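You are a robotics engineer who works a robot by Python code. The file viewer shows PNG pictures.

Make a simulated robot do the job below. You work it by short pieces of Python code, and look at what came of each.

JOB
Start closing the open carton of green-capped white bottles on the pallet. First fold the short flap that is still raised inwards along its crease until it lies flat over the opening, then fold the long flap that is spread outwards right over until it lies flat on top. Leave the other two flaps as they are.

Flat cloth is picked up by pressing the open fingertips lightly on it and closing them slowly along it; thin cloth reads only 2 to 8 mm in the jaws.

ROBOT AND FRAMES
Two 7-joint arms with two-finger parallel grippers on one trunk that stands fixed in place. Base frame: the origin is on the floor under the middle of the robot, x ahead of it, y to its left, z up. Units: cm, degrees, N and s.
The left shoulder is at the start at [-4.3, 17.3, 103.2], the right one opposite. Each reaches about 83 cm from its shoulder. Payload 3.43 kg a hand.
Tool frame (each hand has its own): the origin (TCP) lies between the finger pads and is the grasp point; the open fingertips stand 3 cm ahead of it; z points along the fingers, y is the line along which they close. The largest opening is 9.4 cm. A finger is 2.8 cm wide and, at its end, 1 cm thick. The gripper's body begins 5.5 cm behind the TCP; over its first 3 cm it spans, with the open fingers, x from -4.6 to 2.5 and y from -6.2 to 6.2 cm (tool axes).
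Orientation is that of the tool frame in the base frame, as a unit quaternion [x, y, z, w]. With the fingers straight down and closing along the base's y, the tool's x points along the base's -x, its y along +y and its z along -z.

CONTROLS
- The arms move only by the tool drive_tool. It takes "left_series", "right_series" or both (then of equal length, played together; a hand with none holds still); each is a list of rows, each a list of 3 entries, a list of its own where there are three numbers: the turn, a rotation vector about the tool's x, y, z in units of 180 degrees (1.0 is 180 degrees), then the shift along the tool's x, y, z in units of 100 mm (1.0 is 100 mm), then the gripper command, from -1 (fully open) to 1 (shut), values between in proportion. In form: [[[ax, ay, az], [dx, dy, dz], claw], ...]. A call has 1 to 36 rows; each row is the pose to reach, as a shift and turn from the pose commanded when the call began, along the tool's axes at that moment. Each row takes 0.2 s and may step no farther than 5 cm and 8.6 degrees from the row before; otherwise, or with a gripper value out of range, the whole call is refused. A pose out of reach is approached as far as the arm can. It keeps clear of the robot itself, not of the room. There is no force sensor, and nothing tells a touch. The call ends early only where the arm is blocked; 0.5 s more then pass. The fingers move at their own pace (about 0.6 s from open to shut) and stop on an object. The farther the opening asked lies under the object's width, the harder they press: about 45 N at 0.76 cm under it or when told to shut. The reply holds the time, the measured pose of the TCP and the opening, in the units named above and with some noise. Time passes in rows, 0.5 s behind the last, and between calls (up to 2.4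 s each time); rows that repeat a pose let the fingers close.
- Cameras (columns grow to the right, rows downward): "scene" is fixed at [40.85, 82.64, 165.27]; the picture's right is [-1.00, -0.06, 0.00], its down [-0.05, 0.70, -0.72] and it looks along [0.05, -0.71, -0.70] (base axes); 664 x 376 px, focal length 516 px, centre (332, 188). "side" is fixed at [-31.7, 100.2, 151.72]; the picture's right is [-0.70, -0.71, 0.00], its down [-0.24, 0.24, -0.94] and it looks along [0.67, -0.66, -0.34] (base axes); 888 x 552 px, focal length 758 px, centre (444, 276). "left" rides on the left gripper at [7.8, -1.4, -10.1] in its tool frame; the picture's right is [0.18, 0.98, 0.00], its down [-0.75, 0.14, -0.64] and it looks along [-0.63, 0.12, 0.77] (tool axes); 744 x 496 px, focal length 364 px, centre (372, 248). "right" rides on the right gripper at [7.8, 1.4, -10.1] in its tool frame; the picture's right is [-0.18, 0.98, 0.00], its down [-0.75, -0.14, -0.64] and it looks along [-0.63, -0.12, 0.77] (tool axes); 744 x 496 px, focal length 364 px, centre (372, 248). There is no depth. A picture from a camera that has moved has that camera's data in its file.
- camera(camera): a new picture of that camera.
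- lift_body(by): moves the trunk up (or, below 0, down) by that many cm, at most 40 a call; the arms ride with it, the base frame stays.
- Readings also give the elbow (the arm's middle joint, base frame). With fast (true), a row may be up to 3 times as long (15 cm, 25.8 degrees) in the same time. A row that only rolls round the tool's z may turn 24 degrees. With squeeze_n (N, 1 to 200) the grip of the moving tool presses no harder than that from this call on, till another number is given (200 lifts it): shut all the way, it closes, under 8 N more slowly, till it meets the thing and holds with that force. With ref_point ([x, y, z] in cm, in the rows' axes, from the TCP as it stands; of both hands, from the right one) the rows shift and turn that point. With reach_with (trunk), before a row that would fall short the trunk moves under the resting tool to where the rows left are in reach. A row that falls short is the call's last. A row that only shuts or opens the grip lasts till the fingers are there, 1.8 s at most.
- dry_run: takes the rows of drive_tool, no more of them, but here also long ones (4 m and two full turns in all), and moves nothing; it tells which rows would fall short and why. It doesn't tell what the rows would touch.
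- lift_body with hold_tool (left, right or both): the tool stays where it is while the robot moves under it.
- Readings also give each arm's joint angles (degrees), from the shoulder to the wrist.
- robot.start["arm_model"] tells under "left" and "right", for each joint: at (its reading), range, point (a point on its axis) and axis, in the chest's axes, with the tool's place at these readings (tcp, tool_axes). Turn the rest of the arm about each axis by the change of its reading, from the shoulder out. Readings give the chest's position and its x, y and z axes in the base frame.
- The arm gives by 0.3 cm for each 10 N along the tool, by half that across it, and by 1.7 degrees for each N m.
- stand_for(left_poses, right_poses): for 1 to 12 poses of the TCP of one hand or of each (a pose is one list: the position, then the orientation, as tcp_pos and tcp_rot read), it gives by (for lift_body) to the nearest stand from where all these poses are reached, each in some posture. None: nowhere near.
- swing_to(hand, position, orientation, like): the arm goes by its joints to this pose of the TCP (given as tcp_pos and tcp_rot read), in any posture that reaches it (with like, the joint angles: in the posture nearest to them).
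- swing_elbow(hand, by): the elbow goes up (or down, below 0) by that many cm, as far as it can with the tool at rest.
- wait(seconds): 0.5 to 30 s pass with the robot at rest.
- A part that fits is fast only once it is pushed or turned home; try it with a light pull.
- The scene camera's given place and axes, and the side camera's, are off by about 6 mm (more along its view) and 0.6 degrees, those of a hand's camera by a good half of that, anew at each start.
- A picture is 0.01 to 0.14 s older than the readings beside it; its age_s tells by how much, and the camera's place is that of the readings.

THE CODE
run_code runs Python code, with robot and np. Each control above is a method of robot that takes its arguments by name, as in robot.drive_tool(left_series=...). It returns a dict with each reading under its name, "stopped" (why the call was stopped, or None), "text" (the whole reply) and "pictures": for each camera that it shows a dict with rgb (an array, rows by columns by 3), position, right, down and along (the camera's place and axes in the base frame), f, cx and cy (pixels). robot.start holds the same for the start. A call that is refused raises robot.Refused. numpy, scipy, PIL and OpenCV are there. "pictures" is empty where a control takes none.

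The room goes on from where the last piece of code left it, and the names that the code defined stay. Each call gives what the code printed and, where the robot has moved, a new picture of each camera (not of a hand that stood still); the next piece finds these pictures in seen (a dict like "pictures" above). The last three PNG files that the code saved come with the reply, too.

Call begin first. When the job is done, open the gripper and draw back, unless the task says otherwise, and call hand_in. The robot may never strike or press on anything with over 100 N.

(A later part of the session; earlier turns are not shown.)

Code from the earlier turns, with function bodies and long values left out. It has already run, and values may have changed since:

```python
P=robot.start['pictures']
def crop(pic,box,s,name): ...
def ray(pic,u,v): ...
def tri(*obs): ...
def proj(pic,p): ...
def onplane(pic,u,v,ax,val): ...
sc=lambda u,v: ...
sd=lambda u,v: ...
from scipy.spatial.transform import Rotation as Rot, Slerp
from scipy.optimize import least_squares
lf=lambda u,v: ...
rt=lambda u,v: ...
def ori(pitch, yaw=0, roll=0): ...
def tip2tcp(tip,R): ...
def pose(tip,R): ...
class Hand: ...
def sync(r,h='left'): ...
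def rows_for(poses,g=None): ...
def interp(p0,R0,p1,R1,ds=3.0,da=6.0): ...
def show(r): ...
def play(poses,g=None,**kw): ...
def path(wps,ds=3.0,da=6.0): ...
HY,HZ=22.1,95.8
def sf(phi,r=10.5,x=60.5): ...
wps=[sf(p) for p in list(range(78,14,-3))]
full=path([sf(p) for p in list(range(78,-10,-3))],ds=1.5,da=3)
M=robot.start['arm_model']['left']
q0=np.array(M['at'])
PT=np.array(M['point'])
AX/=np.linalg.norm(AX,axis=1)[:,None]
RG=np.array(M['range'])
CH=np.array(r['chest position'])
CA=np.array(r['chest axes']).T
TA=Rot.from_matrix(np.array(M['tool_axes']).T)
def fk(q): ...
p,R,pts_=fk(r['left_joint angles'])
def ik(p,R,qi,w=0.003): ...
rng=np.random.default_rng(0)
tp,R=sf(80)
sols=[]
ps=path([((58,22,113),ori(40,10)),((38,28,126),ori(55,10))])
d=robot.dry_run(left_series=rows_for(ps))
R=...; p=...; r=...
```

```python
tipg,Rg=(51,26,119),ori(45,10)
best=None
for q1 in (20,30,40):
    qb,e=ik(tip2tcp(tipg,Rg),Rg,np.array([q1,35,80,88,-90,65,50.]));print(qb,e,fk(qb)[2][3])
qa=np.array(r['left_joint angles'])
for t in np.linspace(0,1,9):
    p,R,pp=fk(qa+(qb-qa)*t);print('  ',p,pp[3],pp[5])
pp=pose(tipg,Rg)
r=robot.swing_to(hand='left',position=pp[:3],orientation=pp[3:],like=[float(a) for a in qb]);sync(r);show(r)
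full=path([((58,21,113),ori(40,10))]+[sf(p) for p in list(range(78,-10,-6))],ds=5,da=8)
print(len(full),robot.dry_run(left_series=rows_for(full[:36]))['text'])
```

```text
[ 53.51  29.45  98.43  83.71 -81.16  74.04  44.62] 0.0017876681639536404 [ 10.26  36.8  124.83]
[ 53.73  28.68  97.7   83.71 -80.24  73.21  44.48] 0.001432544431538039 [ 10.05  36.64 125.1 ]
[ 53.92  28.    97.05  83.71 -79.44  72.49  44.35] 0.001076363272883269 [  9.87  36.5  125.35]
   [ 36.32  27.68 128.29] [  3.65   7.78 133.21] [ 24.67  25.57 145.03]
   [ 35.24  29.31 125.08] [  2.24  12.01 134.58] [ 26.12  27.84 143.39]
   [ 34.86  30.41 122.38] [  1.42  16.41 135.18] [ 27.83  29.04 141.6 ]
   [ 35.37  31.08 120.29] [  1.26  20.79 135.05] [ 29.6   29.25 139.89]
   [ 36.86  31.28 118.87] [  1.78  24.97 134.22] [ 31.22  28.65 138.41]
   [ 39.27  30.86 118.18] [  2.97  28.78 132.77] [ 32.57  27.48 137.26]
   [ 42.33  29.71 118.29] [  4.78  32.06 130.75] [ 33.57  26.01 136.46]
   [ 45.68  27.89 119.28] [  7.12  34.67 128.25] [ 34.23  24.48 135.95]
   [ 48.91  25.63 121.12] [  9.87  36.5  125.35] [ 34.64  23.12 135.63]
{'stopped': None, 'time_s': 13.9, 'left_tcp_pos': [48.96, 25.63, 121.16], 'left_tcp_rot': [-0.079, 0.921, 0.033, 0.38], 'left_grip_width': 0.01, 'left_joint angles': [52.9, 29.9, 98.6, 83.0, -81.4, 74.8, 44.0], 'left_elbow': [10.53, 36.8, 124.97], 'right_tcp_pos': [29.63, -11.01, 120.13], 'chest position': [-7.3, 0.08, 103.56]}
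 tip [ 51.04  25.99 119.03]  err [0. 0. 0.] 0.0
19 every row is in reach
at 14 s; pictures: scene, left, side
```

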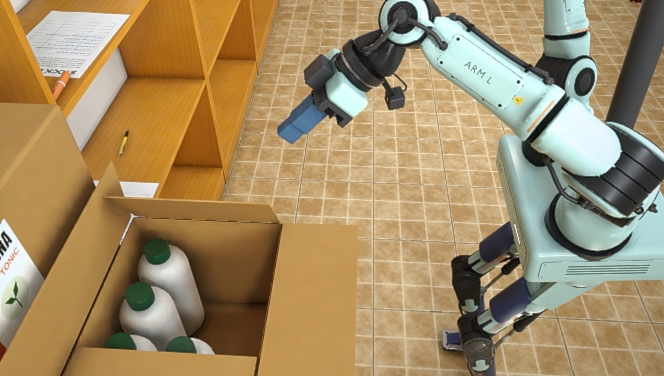

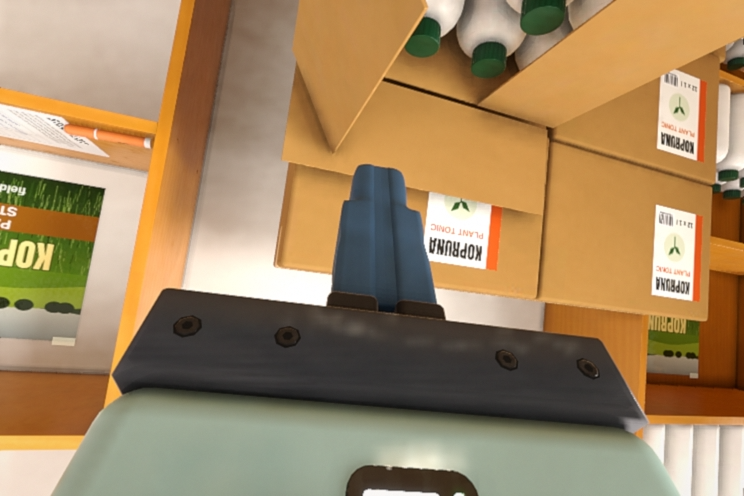

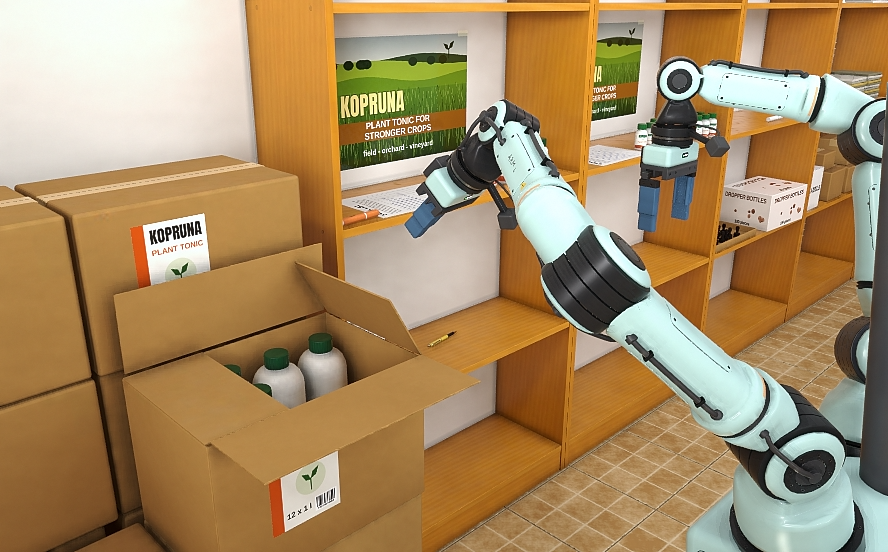

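```python
def safe(ps,**kw):
    d=robot.dry_run(left_series=rows_for(ps[:36]))
    if 'every row is in reach' not in d['text']:
        print('NOT RUN',d['text']);return None
    return play(ps,**kw)
r=safe(path([((58,22,113),ori(40,10)),sf(78)]))
if r: r=safe(path([sf(p) for p in range(75,14,-3)],ds=1.5,da=3))
```

```text
{'stopped': None, 'time_s': 15.9, 'left_tcp_pos': [58.32, 22.39, 108.29], 'left_tcp_rot': [-0.08, 0.903, 0.036, 0.421], 'left_grip_width': 0.01, 'left_joint angles': [37.7, 43.4, 77.0, 84.6, -102.6, 61.2, 58.3], 'left_elbow': [17.89, 35.78, 118.62], 'right_tcp_pos': [29.63, -11.02, 120.12], 'chest position': [-7.3, 0.08, 103.57]}
 tip [ 60.58  22.79 106.36]  err [ 0.08 -0.12  0.  ] 0.15
{'stopped': None, 'time_s': 20.5, 'left_tcp_pos': [58.52, 31.71, 101.89], 'left_tcp_rot': [-0.099, 0.937, 0.038, 0.334], 'left_grip_width': 0.01, 'left_joint angles': [43.8, 48.9, 76.6, 75.2, -93.8, 62.1, 42.7], 'left_elbow': [17.56, 38.32, 115.05], 'right_tcp_pos': [29.64, -11.01, 120.12], 'chest position': [-7.28, 0.08, 103.58]}
 tip [60.37 32.12 99.57]  err [-0.12  0.16 -0.01] 0.32
at 21 s; pictures: scene, left, side
```

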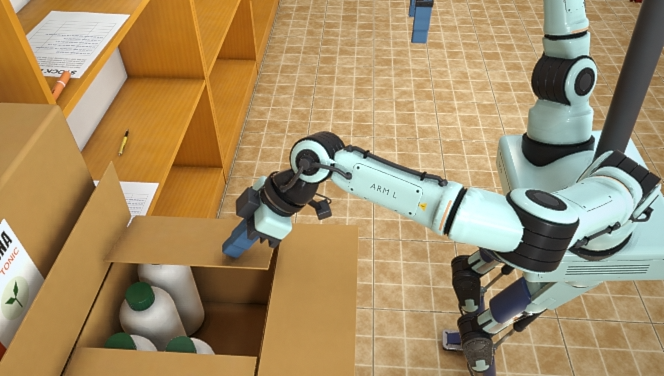

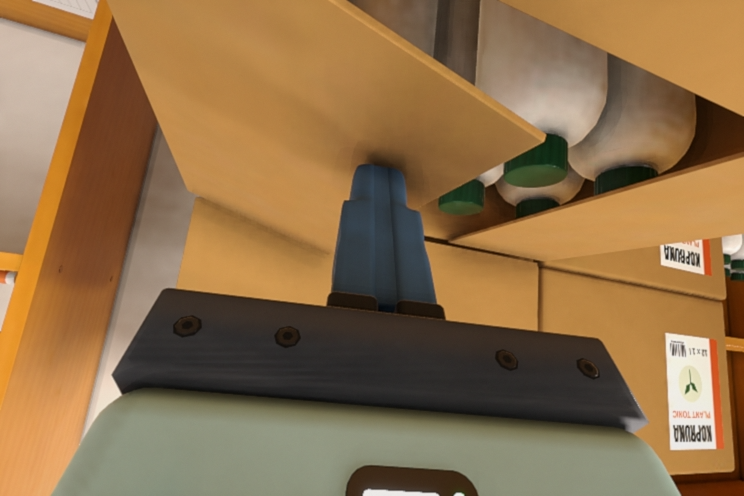

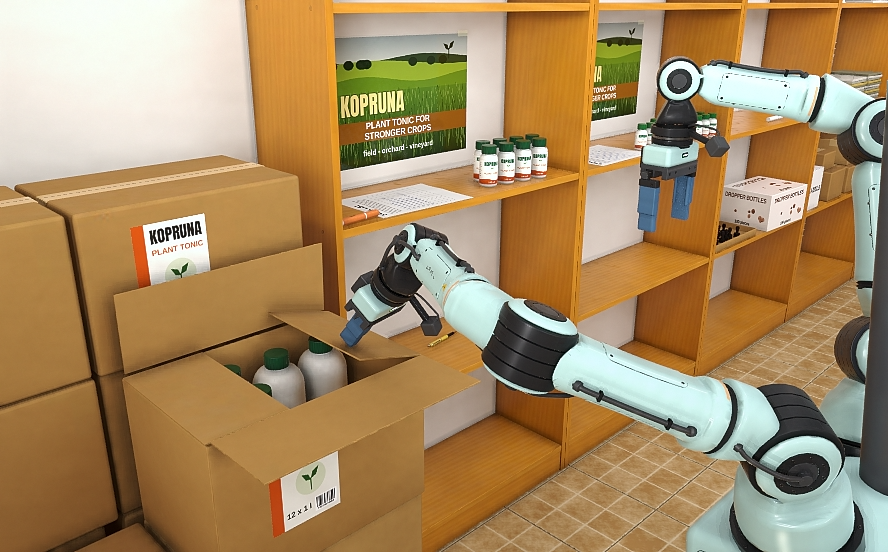

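```python
def sang(u,v):
    p=onplane(P['side'],u,v,0,80.53);return p,np.degrees(np.arctan2(p[2]-95.53,p[1]-21.2))
print(sang(270,314))
r=safe(path([sf(p) for p in range(12,-1,-2)],ds=1.5,da=3))
pa=robot.camera(camera='side')['pictures']['side'];crop(pa,(180,280,480,440),4,'a.png')
r=safe(path([sf(p) for p in range(3,31,3)],ds=1.5,da=3))
robot.wait(seconds=1.0)
pb=robot.camera(camera='side')['pictures']['side'];crop(pb,(180,280,480,440),4,'b.png')
```

```text
(array([80.53, 33.98, 98.74]), np.float64(14.08153816320707))
{'stopped': None, 'time_s': 22.4, 'left_tcp_pos': [58.81, 32.25, 99.16], 'left_tcp_rot': [-0.108, 0.944, 0.035, 0.309], 'left_grip_width': 0.01, 'left_joint angles': [42.7, 52.2, 75.8, 72.5, -94.1, 63.8, 41.5], 'left_elbow': [18.51, 37.92, 113.5], 'right_tcp_pos': [29.64, -11.02, 120.12], 'chest position': [-7.28, 0.07, 103.59]}
 tip [60.54 32.65 96.74]  err [ 0.03  0.05 -0.07] 0.25
{'stopped': None, 'time_s': 24.9, 'left_tcp_pos': [58.41, 30.22, 104.32], 'left_tcp_rot': [-0.094, 0.926, 0.038, 0.364], 'left_grip_width': 0.01, 'left_joint angles': [44.0, 46.5, 77.4, 78.1, -95.2, 60.6, 45.9], 'left_elbow': [17.0, 37.95, 116.28], 'right_tcp_pos': [29.63, -11.02, 120.12], 'chest position': [-7.29, 0.08, 103.59]}
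 tip [ 60.41  30.64 102.12]  err [-0.1   0.03  0.03] 0.29
at 26 s; pictures: scene, left, side, a.png, b.png
```

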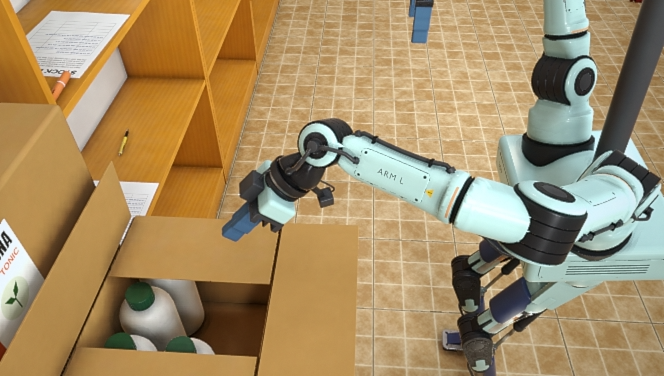

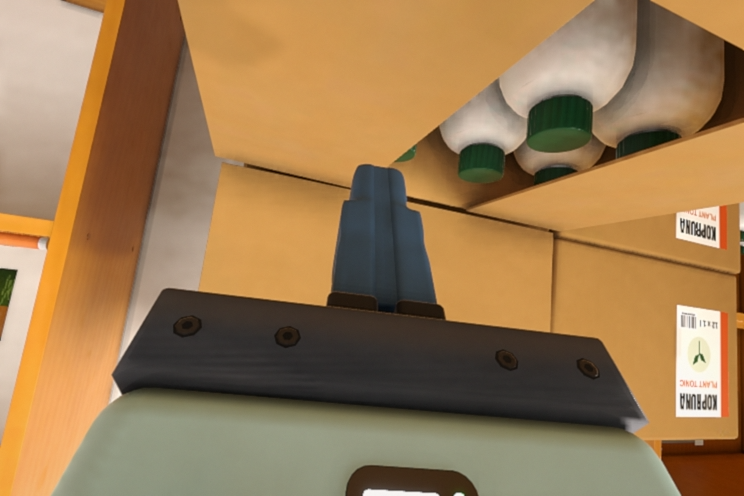

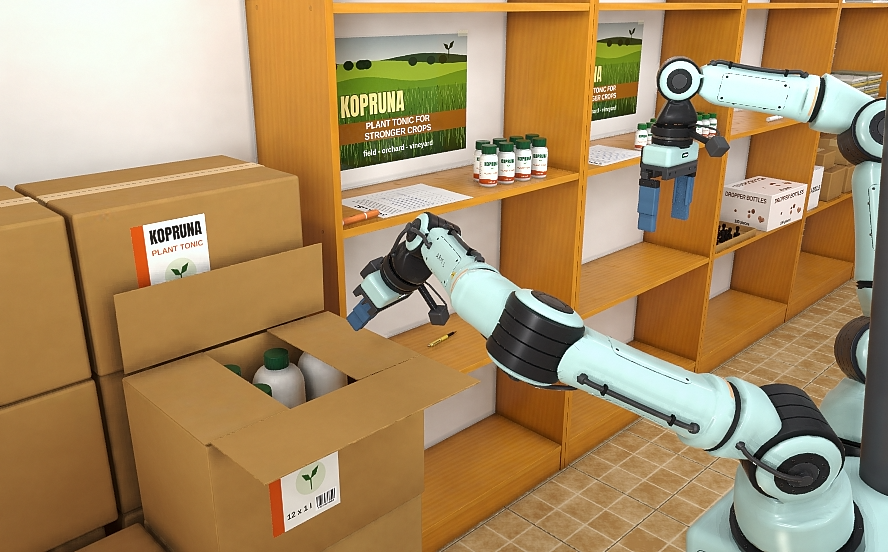

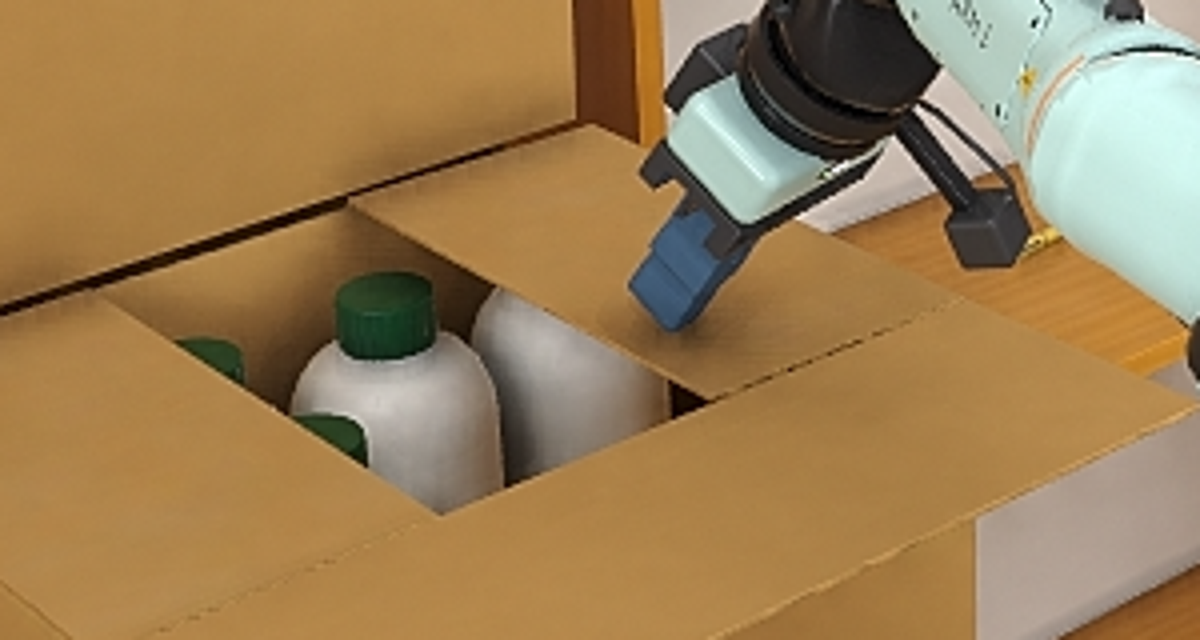

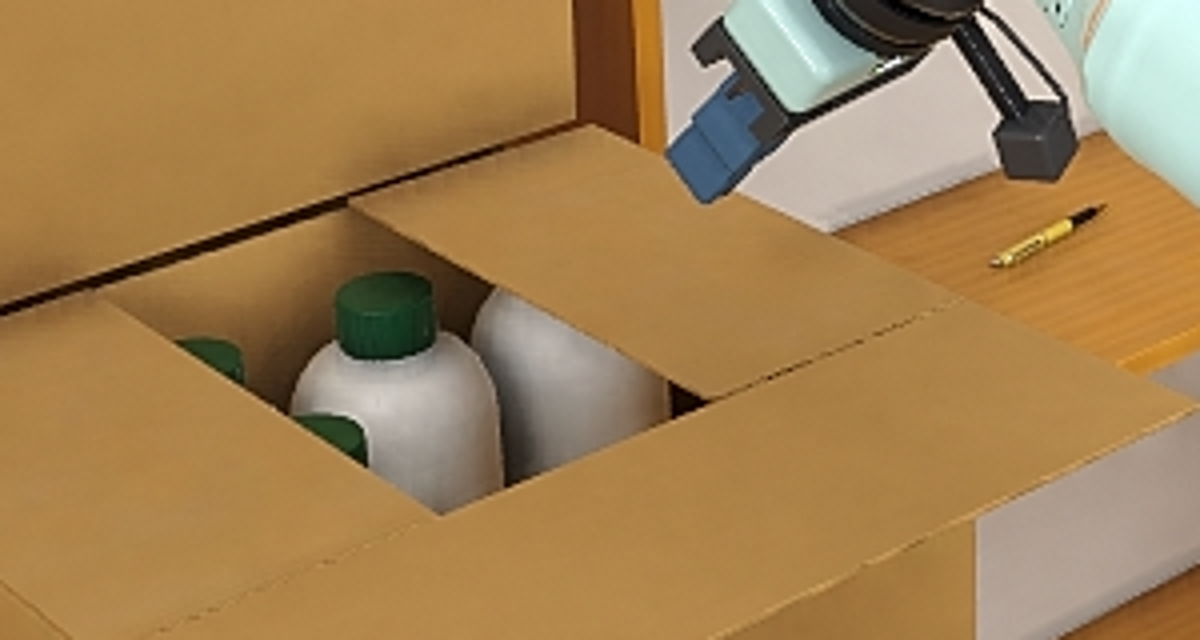

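```python
print(sang(267.5,330.75))
LX,LZ=53.7,96.1
def lfp(th,r=9.8,y=42,dz=0):
    a=np.radians(th);t=np.clip(th/180,0,1)
    pit=10+36*t
    d=1.4*abs(np.cos(a-np.radians(pit)))+0.2
    return (LX-r*np.cos(a)-d*np.sin(a),y,LZ+r*np.sin(a)-d*np.cos(a)+dz),ori(pit,10)
w1=[((55,33,110),ori(45,12)),((35,42,107),ori(20,10)),((34.5,42,92),ori(10,10))]
w2=[((44,42,92),ori(10,10))]+[lfp(t) for t in range(0,181,10)]
q=np.array(r['left_joint angles'])
for tp,R in w1+w2:
    q,e=ik(tip2tcp(tp,R),R,q,w=0.01);print(np.array(tp),q.round(0),round(e,2),fk(q)[2][3])
ps=[(tip2tcp(tp,R),R) for tp,R in w1+w2]
print(robot.dry_run(left_series=rows_for(ps))['text'])
```

```text
(array([80.53, 34.78, 95.68]), np.float64(0.6436172784336425))
[ 55  33 110] [ 58.  37.  90.  85. -88.  63.  44.] 0.01 [ 11.26  39.9  120.72]
[ 35  42 107] [ 110.   76.  131.  137. -117.   56.   46.] 0.03 [-12.19  48.87 103.43]
[34.5 42.  92. ] [ 114.  109.  104.  142. -152.   42.   34.] 0.03 [-15.92  41.62  85.08]
[44 42 92] [  95.  108.  107.  128. -158.   46.   37.] 0.01 [-5.77 43.7  84.33]
[43.9  42.   94.52] [  94.  105.  110.  129. -156.   49.   38.] 0.0 [-5.17 44.79 85.89]
[43.77 42.   96.23] [  93.  100.  112.  130. -151.   52.   39.] 0.0 [-4.57 45.99 87.92]
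[43.95 42.   97.96] [  92.   96.  115.  129. -147.   56.   40.] 0.0 [-3.68 47.04 90.08]
[44.43 42.   99.65] [  90.   92.  117.  128. -142.   59.   41.] 0.0 [-2.52 47.88 92.28]
[ 45.23  42.   101.25] [  88.   88.  119.  125. -138.   61.   41.] 0.0 [-1.13 48.46 94.44]
[ 46.32  42.   102.7 ] [  86.   84.  120.  122. -134.   63.   41.] 0.0 [ 0.44 48.77 96.47]
[ 47.67  42.   103.94] [  83.   81.  121.  118. -131.   65.   40.] 0.0 [ 2.17 48.81 98.32]
[ 49.25  42.   104.91] [  80.   78.  121.  113. -128.   66.   39.] 0.0 [ 4.   48.6  99.96]
[ 50.99  42.   105.57] [  76.   75.  120.  108. -126.   67.   38.] 0.0 [  5.88  48.15 101.35]
[ 52.84  42.   105.9 ] [  73.   73.  119.  102. -124.   68.   36.] 0.0 [  7.79  47.51 102.48]
[ 54.73  42.   105.87] [  69.   72.  118.   97. -123.   68.   34.] 0.0 [  9.66  46.7  103.35]
[ 56.59  42.   105.48] [  65.   71.  116.   91. -122.   68.   32.] 0.0 [ 11.45  45.76 103.96]
[ 58.34  42.   104.74] [  61.   70.  114.   85. -121.   68.   29.] 0.0 [ 13.13  44.75 104.33]
[ 59.77  42.   103.8 ] [  58.   70.  113.   80. -120.   68.   27.] 0.0 [ 14.56  43.78 104.54]
[ 60.89  42.   102.78] [  55.   70.  111.   75. -120.   68.   25.] 0.0 [ 15.76  42.87 104.67]
[ 61.85  42.   101.59] [  53.   70.  110.   71. -119.   69.   23.] 0.0 [ 16.84  41.98 104.68]
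[ 62.62  42.   100.26] [  50.   71.  109.   67. -118.   69.   21.] 0.0 [ 17.78  41.15 104.6 ]
[63.17 42.   98.81] [  48.   71.  108.   63. -118.   69.   20.] 0.0 [ 18.57  40.4  104.42]
[63.5  42.   97.27] [  47.   72.  107.   60. -118.   69.   18.] 0.0 [ 19.19  39.78 104.15]
every row is in reach
at 26 s; pictures: scene, side
```

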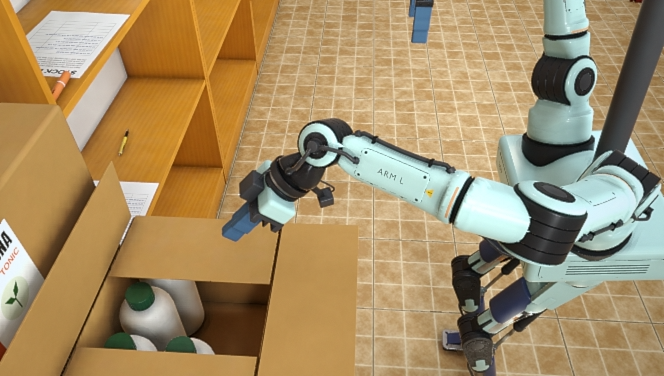

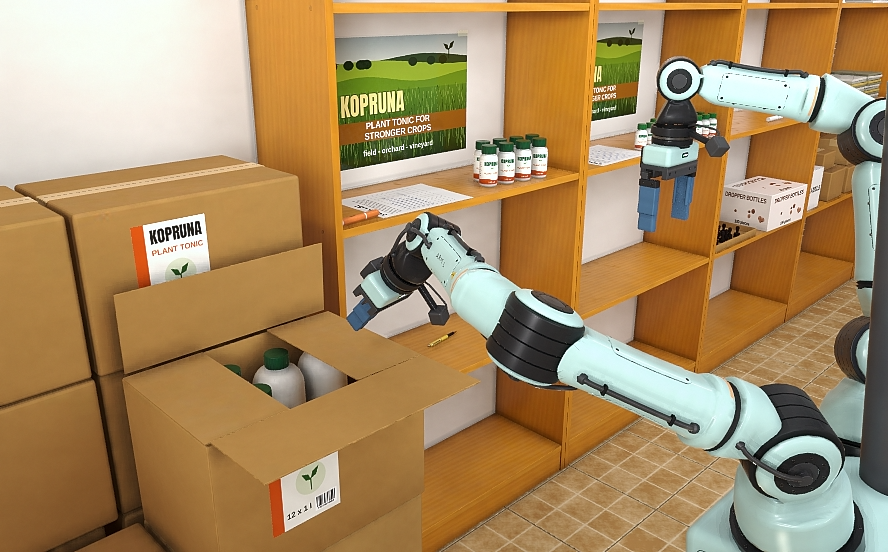

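```python
def lfp(th,r=9.8,y=44,dz=0):
    a=np.radians(th);t=np.clip(th/180,0,1)
    pit=20+26*t**1.5
    d=1.4*abs(np.cos(a-np.radians(pit)))+0.2
    return (LX-r*np.cos(a)-d*np.sin(a),y,LZ+r*np.sin(a)-d*np.cos(a)+dz),ori(pit,5+7*t)
w1=[((56,33,108),ori(45,12)),((36,44,106),ori(28,5)),((36,44,91.5),ori(20,5))]
w2=[((43.5,44,91.5),ori(20,5))]+[lfp(t) for t in range(0,181,20)]
q=np.array(r['left_joint angles'])
for tp,R in w1+w2:
    q,e=ik(tip2tcp(tp,R),R,q,w=0.01);print(np.array(tp),q.round(0),round(e,2),fk(q)[2][3])
d=robot.dry_run(left_series=rows_for([(tip2tcp(tp,R),R) for tp,R in w1+w2]));print(d['text'])
if 'every row' in d['text']:
    r=safe(path(w1[:2],ds=2.5,da=4))
```

```text
[ 56  33 108] [ 56.  39.  87.  85. -90.  61.  45.] 0.01 [ 12.05  39.95 119.92]
[ 36  44 106] [ 111.   70.  129.  126. -100.   52.   31.] 0.02 [-11.99  48.74 106.67]
[36.  44.  91.5] [ 111.   98.  109.  134. -131.   43.   27.] 0.02 [-14.44  45.57  90.76]
[43.5 44.  91.5] [  97.   96.  109.  123. -136.   45.   29.] 0.01 [-6.58 47.05 90.3 ]
[43.9  44.   94.58] [  96.   92.  112.  123. -133.   48.   31.] 0.0 [-5.64 47.93 92.36]
[43.94 44.   97.95] [  95.   87.  116.  123. -129.   52.   33.] 0.0 [-4.73 48.78 95.01]
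[ 45.2   44.   101.22] [  91.   82.  119.  119. -125.   55.   34.] 0.0 [-2.57 49.4  98.15]
[ 47.63  44.   103.91] [  86.   76.  120.  113. -121.   59.   35.] 0.0 [  0.59  49.41 101.19]
[ 50.96  44.   105.57] [  79.   71.  118.  104. -118.   61.   33.] 0.0 [  4.37  48.67 103.64]
[ 54.72  44.   105.87] [  72.   68.  115.   93. -117.   63.   31.] 0.01 [  8.36  47.22 105.21]
[ 58.34  44.   104.74] [  63.   67.  111.   82. -116.   64.   27.] 0.01 [ 12.12  45.27 105.84]
[ 60.89  44.   102.78] [  57.   67.  108.   73. -115.   64.   24.] 0.01 [ 14.98  43.36 105.95]
[ 62.61  44.   100.26] [  51.   68.  105.   64. -115.   66.   21.] 0.01 [ 17.25  41.54 105.74]
[63.5  44.   97.27] [  47.   69.  103.   57. -114.   67.   18.] 0.01 [ 18.92  39.98 105.25]
every row is in reach
{'stopped': None, 'time_s': 29.2, 'left_tcp_pos': [33.36, 43.68, 107.19], 'left_tcp_rot': [-0.041, 0.855, 0.025, 0.516], 'left_grip_width': 0.01, 'left_joint angles': [120.0, 59.7, 124.2, 126.6, -97.2, 38.0, 34.7], 'left_elbow': [-13.8, 46.53, 113.1], 'right_tcp_pos': [29.67, -11.02, 120.12], 'chest position': [-7.17, 0.09, 103.74]}
 tip [ 36.    43.94 105.79]  err [-0.   -0.09 -0.22] 0.55
at 29 s; pictures: scene, left, side
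```

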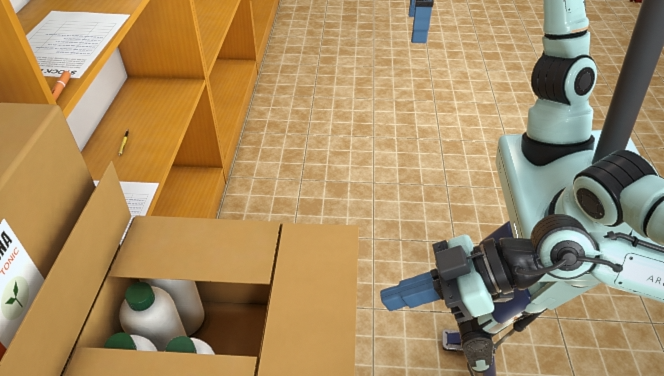

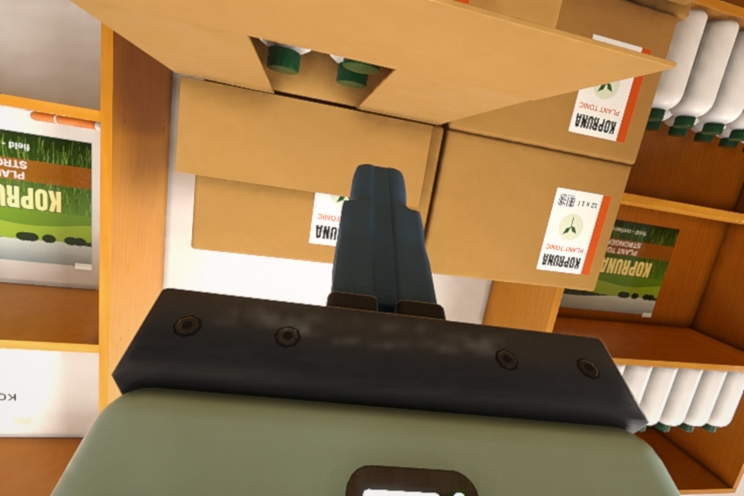

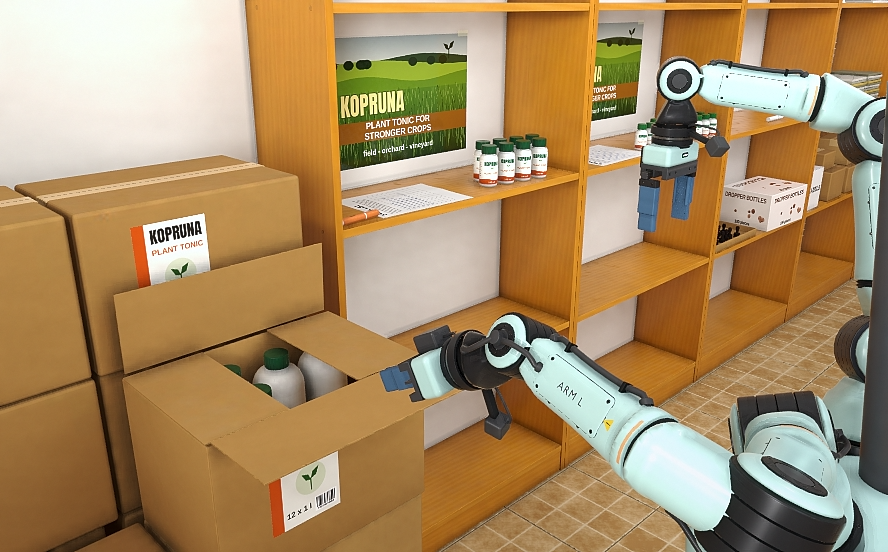

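```python
print('outer left corner',tri((seen['left'],676,65),sd(527,795),lf(893,250)))
S2=dict(seen)
r=safe(path([w1[2]],ds=2,da=3))
if r: r=safe(path([w2[0]],ds=1.5,da=3))
```

```text
outer left corner (array([39.7 , 60.6 , 96.19]), [0.2, 0.11, 0.13])
{'stopped': None, 'time_s': 31.3, 'left_tcp_pos': [33.1, 43.58, 92.28], 'left_tcp_rot': [-0.04, 0.818, 0.026, 0.574], 'left_grip_width': 0.01, 'left_joint angles': [115.1, 86.4, 102.1, 134.2, -138.9, 33.9, 41.8], 'left_elbow': [-15.61, 46.91, 96.85], 'right_tcp_pos': [29.65, -11.02, 120.12], 'chest position': [-7.19, 0.1, 103.74]}
 tip [35.91 43.85 91.26]  err [-0.09 -0.17 -0.25] 0.51
{'stopped': None, 'time_s': 32.7, 'left_tcp_pos': [40.72, 43.84, 92.57], 'left_tcp_rot': [-0.039, 0.818, 0.025, 0.573], 'left_grip_width': 0.01, 'left_joint angles': [100.3, 85.5, 101.7, 123.0, -141.1, 37.8, 42.9], 'left_elbow': [-7.59, 48.52, 95.57], 'right_tcp_pos': [29.65, -11.02, 120.11], 'chest position': [-7.18, 0.1, 103.74]}
 tip [43.53 44.1  91.54]  err [0.03 0.09 0.04] 0.38
at 33 s; pictures: scene, left, side
```

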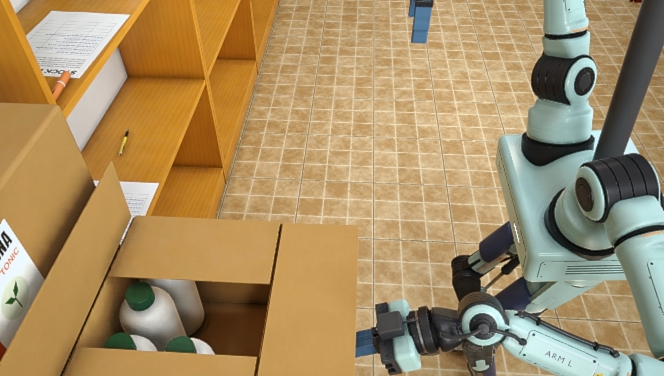

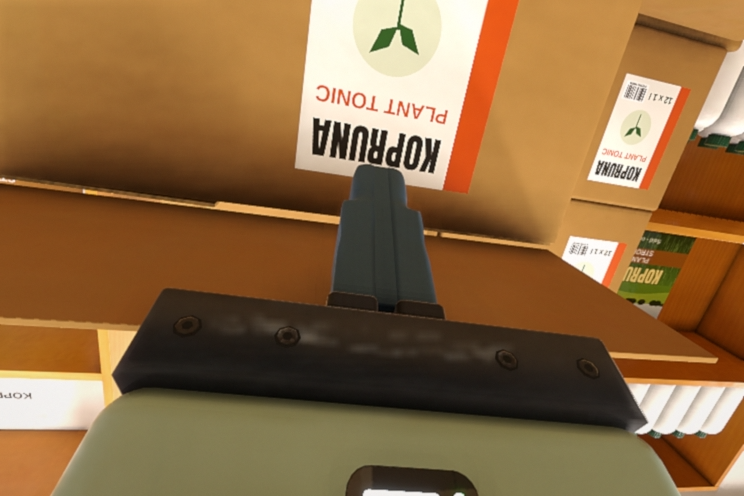

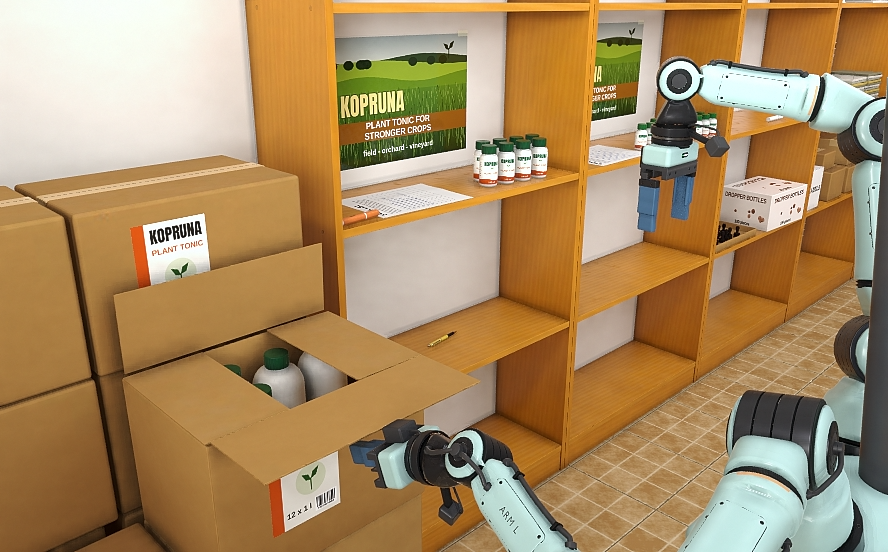

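```python
r=safe(path([lfp(t) for t in range(0,91,4)],ds=1.2,da=3))
```

```text
{'stopped': None, 'time_s': 38.0, 'left_tcp_pos': [49.71, 43.57, 107.34], 'left_tcp_rot': [-0.062, 0.859, 0.038, 0.506], 'left_grip_width': 0.01, 'left_joint angles': [82.2, 57.0, 107.3, 99.5, -110.0, 48.5, 39.3], 'left_elbow': [3.5, 47.82, 110.85], 'right_tcp_pos': [29.66, -11.03, 120.12], 'chest position': [-7.34, 0.01, 103.52]}
 tip [ 52.31  43.95 105.89]  err [-0.13 -0.05  0.03] 0.19
at 38 s; pictures: scene, left, side
```

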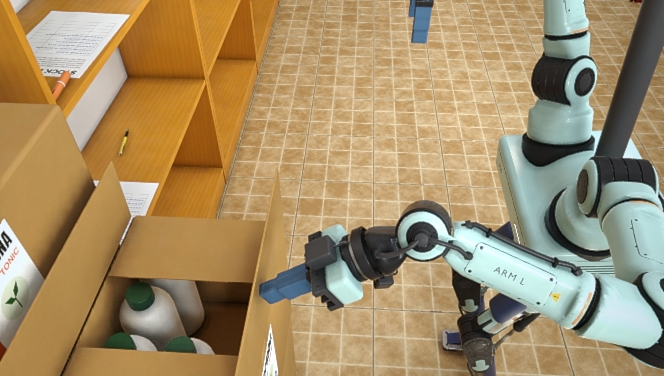

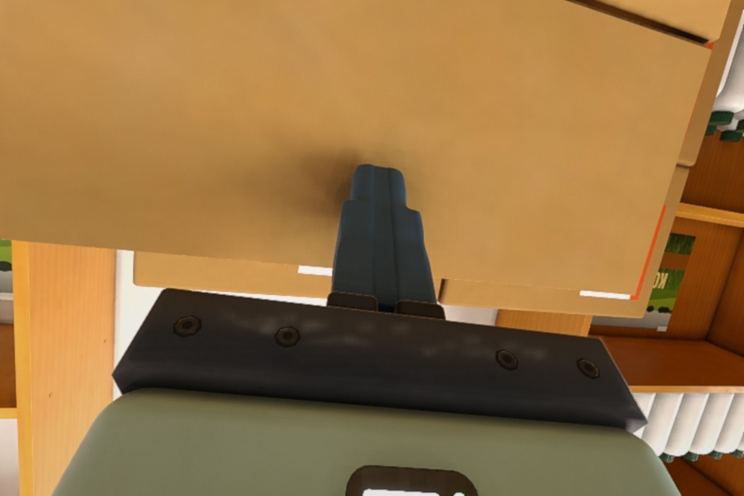

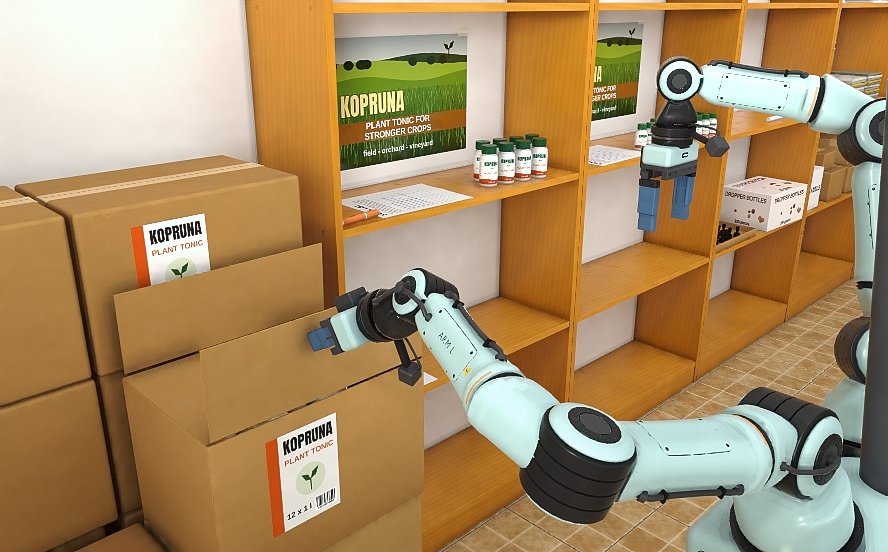

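```python
r=safe(path([lfp(t) for t in list(range(92,170,4))+[170]],ds=1.2,da=3))
pa=robot.camera(camera='side')['pictures']['side'];crop(pa,(110,280,440,470),4,'a.png')
```

```text
{'stopped': None, 'time_s': 42.6, 'left_tcp_pos': [61.14, 43.51, 100.86], 'left_tcp_rot': [-0.096, 0.915, 0.039, 0.391], 'left_grip_width': 0.01, 'left_joint angles': [49.9, 60.7, 90.3, 60.1, -101.9, 58.0, 22.6], 'left_elbow': [17.2, 40.82, 108.83], 'right_tcp_pos': [29.64, -11.02, 120.12], 'chest position': [-7.37, 0.02, 103.5]}
 tip [63.26 43.95 98.79]  err [ 0.09 -0.05 -0.03] 0.37
at 43 s; pictures: scene, left, side, a.png
```

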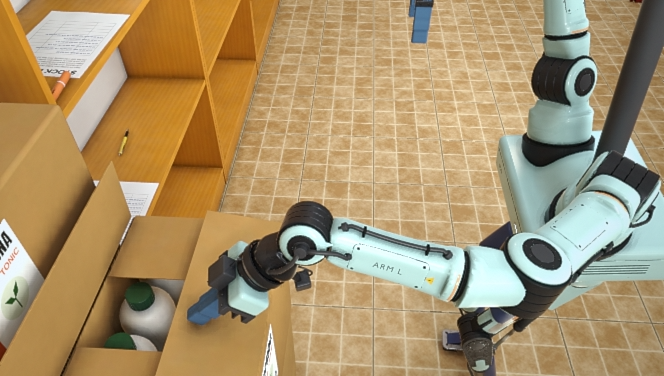

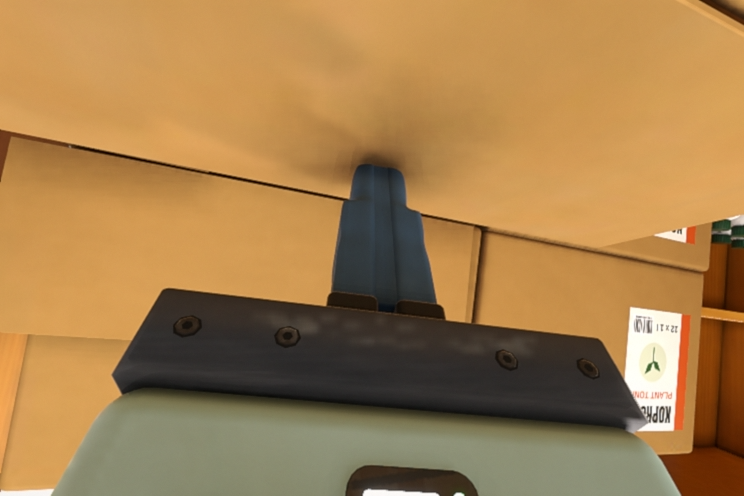

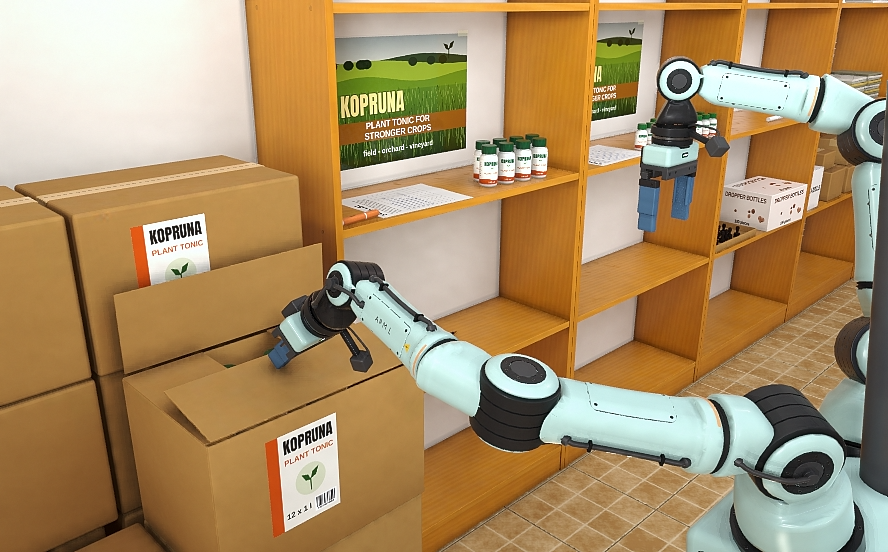

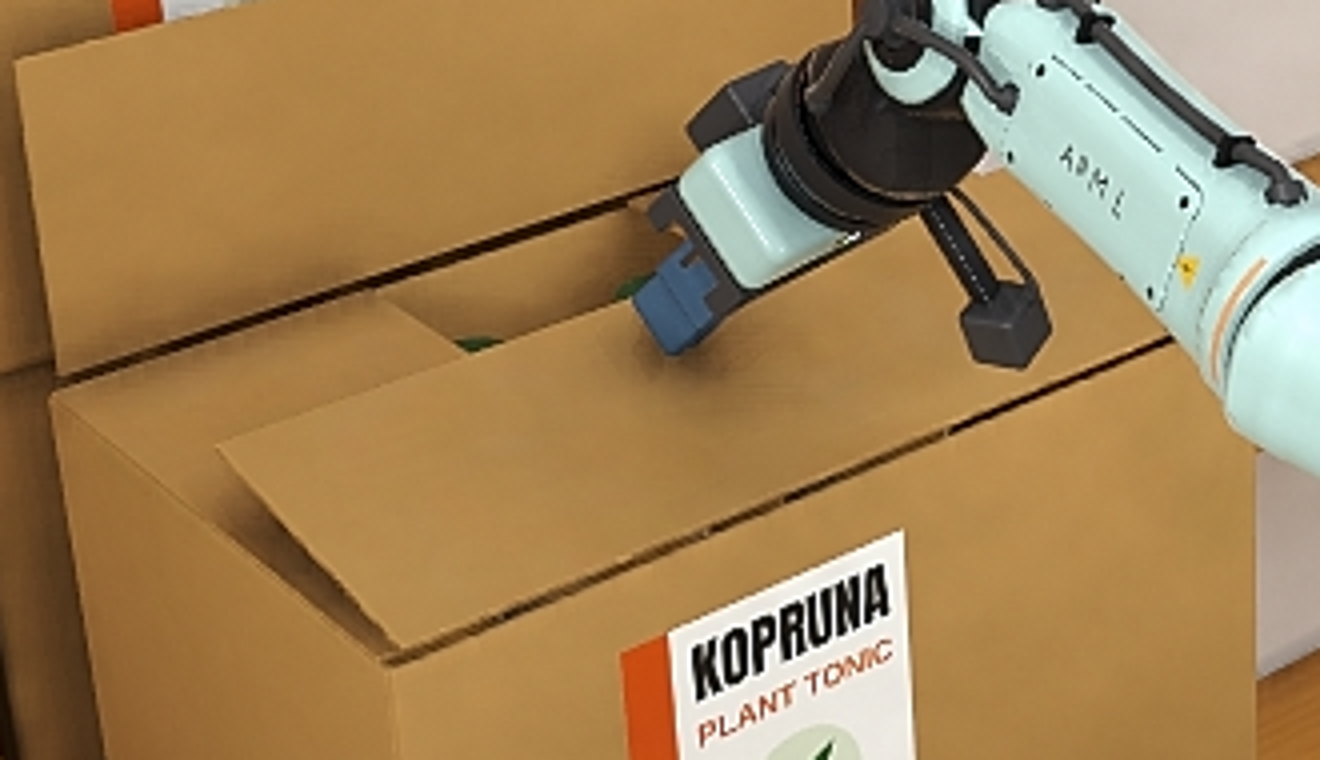

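```python
def lang(u,v,Y=60.2):
    a=onplane(P['side'],u,v,1,Y);h=onplane(P['side'],210,442,1,Y)
    return a,h,np.degrees(np.arctan2(a[2]-h[2],a[0]-h[0]))
print(lang(110+218/4,280+446/4))
r=safe(path([lfp(t) for t in range(172,181,1)],ds=1.2,da=3))
pa=robot.camera(camera='side')['pictures']['side'];crop(pa,(110,280,440,470),4,'a.png')
```

```text
(array([67.44, 60.2 , 98.05]), array([54.52, 60.2 , 95.31]), np.float64(11.96406566935704))
{'stopped': None, 'time_s': 44.7, 'left_tcp_pos': [61.41, 43.39, 99.55], 'left_tcp_rot': [-0.099, 0.921, 0.041, 0.374], 'left_grip_width': 0.01, 'left_joint angles': [48.0, 61.6, 88.6, 57.3, -101.4, 58.8, 21.5], 'left_elbow': [17.93, 40.23, 108.73], 'right_tcp_pos': [29.65, -11.02, 120.12], 'chest position': [-7.36, 0.01, 103.5]}
 tip [63.45 43.84 97.4 ]  err [-0.05 -0.18  0.12] 0.38
at 45 s; pictures: scene, left, side, a.png
```

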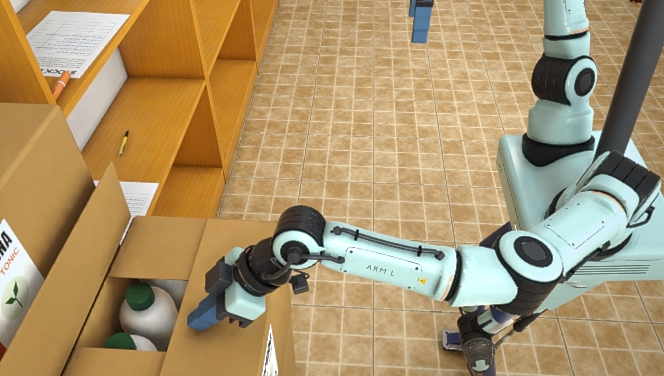

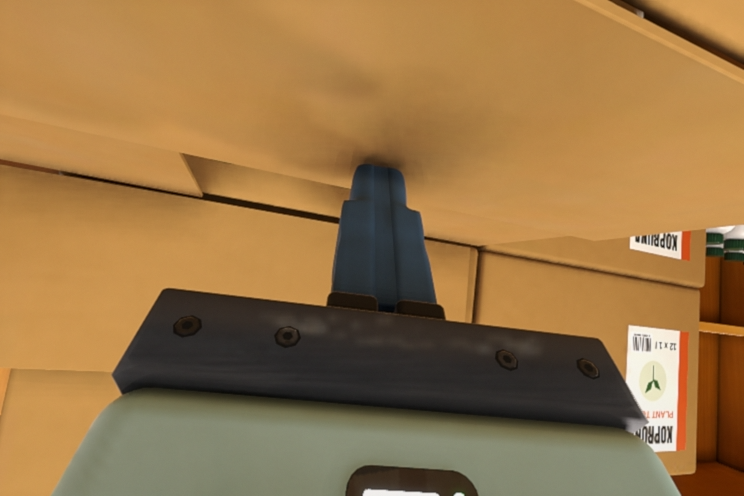

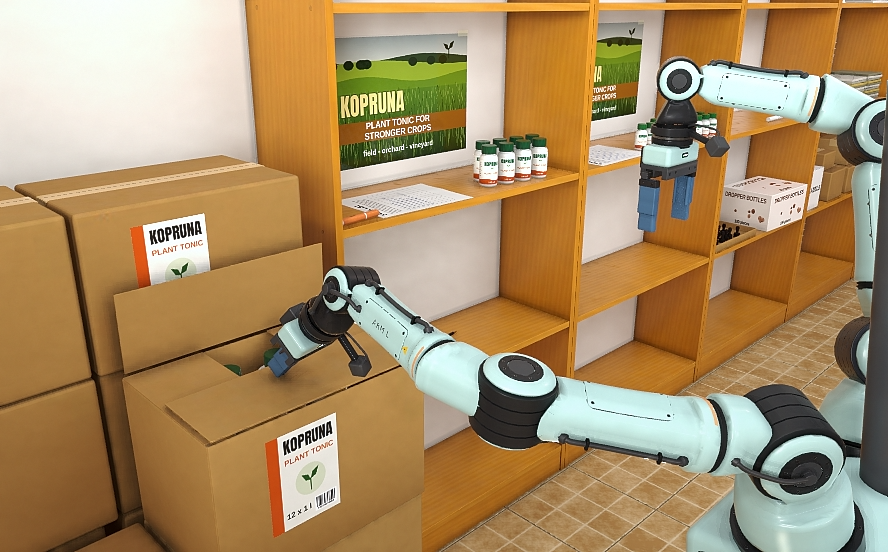

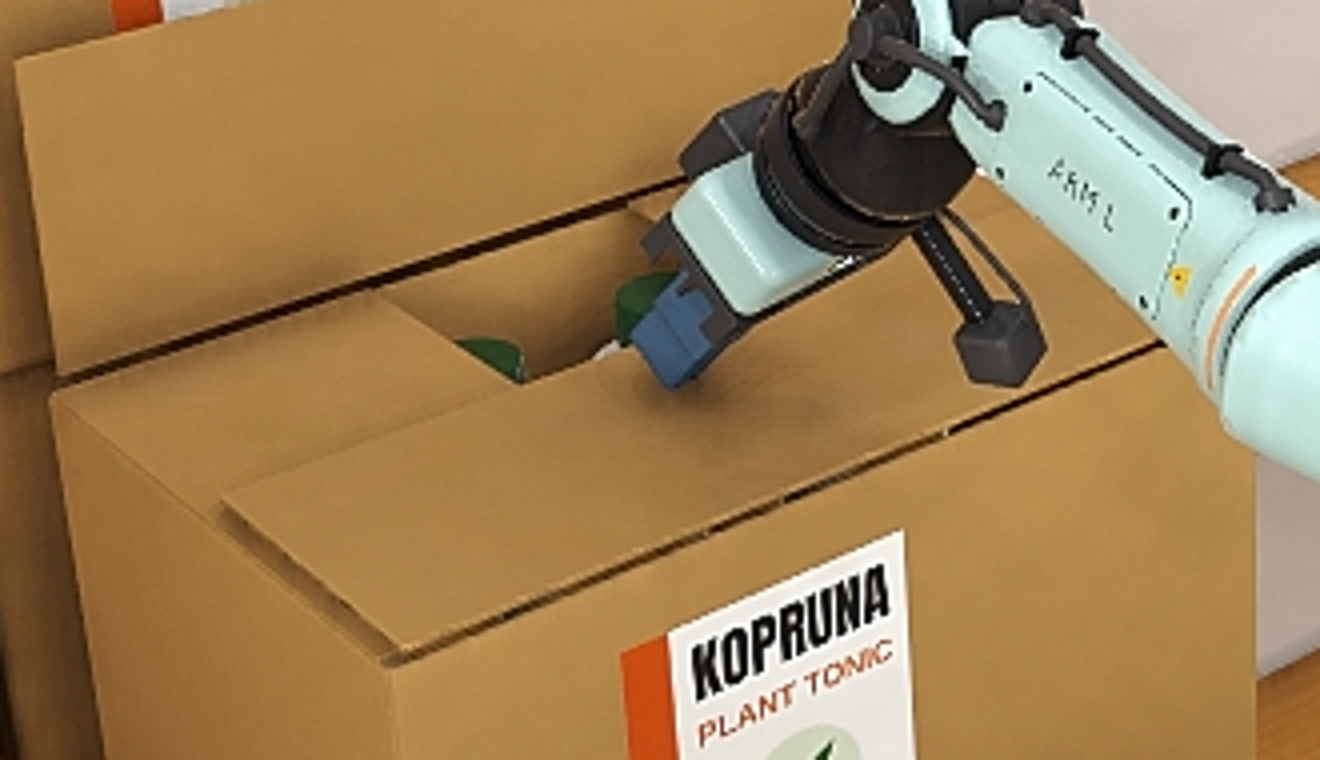

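```python
print(lang(110+222/4,280+497/4))
r=safe(path([lfp(180,dz=-z) for z in (0.1,0.2,0.3,0.301,0.302)],ds=1.2,da=3))
pa=robot.camera(camera='side')['pictures']['side'];crop(pa,(110,360,260,460),8,'a.png')
```

```text
(array([67.73, 60.2 , 95.82]), array([54.52, 60.2 , 95.31]), np.float64(2.1894359169375894))
{'stopped': None, 'time_s': 45.8, 'left_tcp_pos': [61.34, 43.56, 99.28], 'left_tcp_rot': [-0.099, 0.921, 0.04, 0.374], 'left_grip_width': 0.01, 'left_joint angles': [48.3, 61.7, 88.5, 57.6, -101.4, 58.5, 21.7], 'left_elbow': [18.07, 40.21, 108.39], 'right_tcp_pos': [29.62, -11.03, 120.12], 'chest position': [-7.39, 0.01, 103.5]}
 tip [63.38 44.   97.13]  err [-0.12 -0.01  0.15] 0.33
at 46 s; pictures: scene, side, a.png
```

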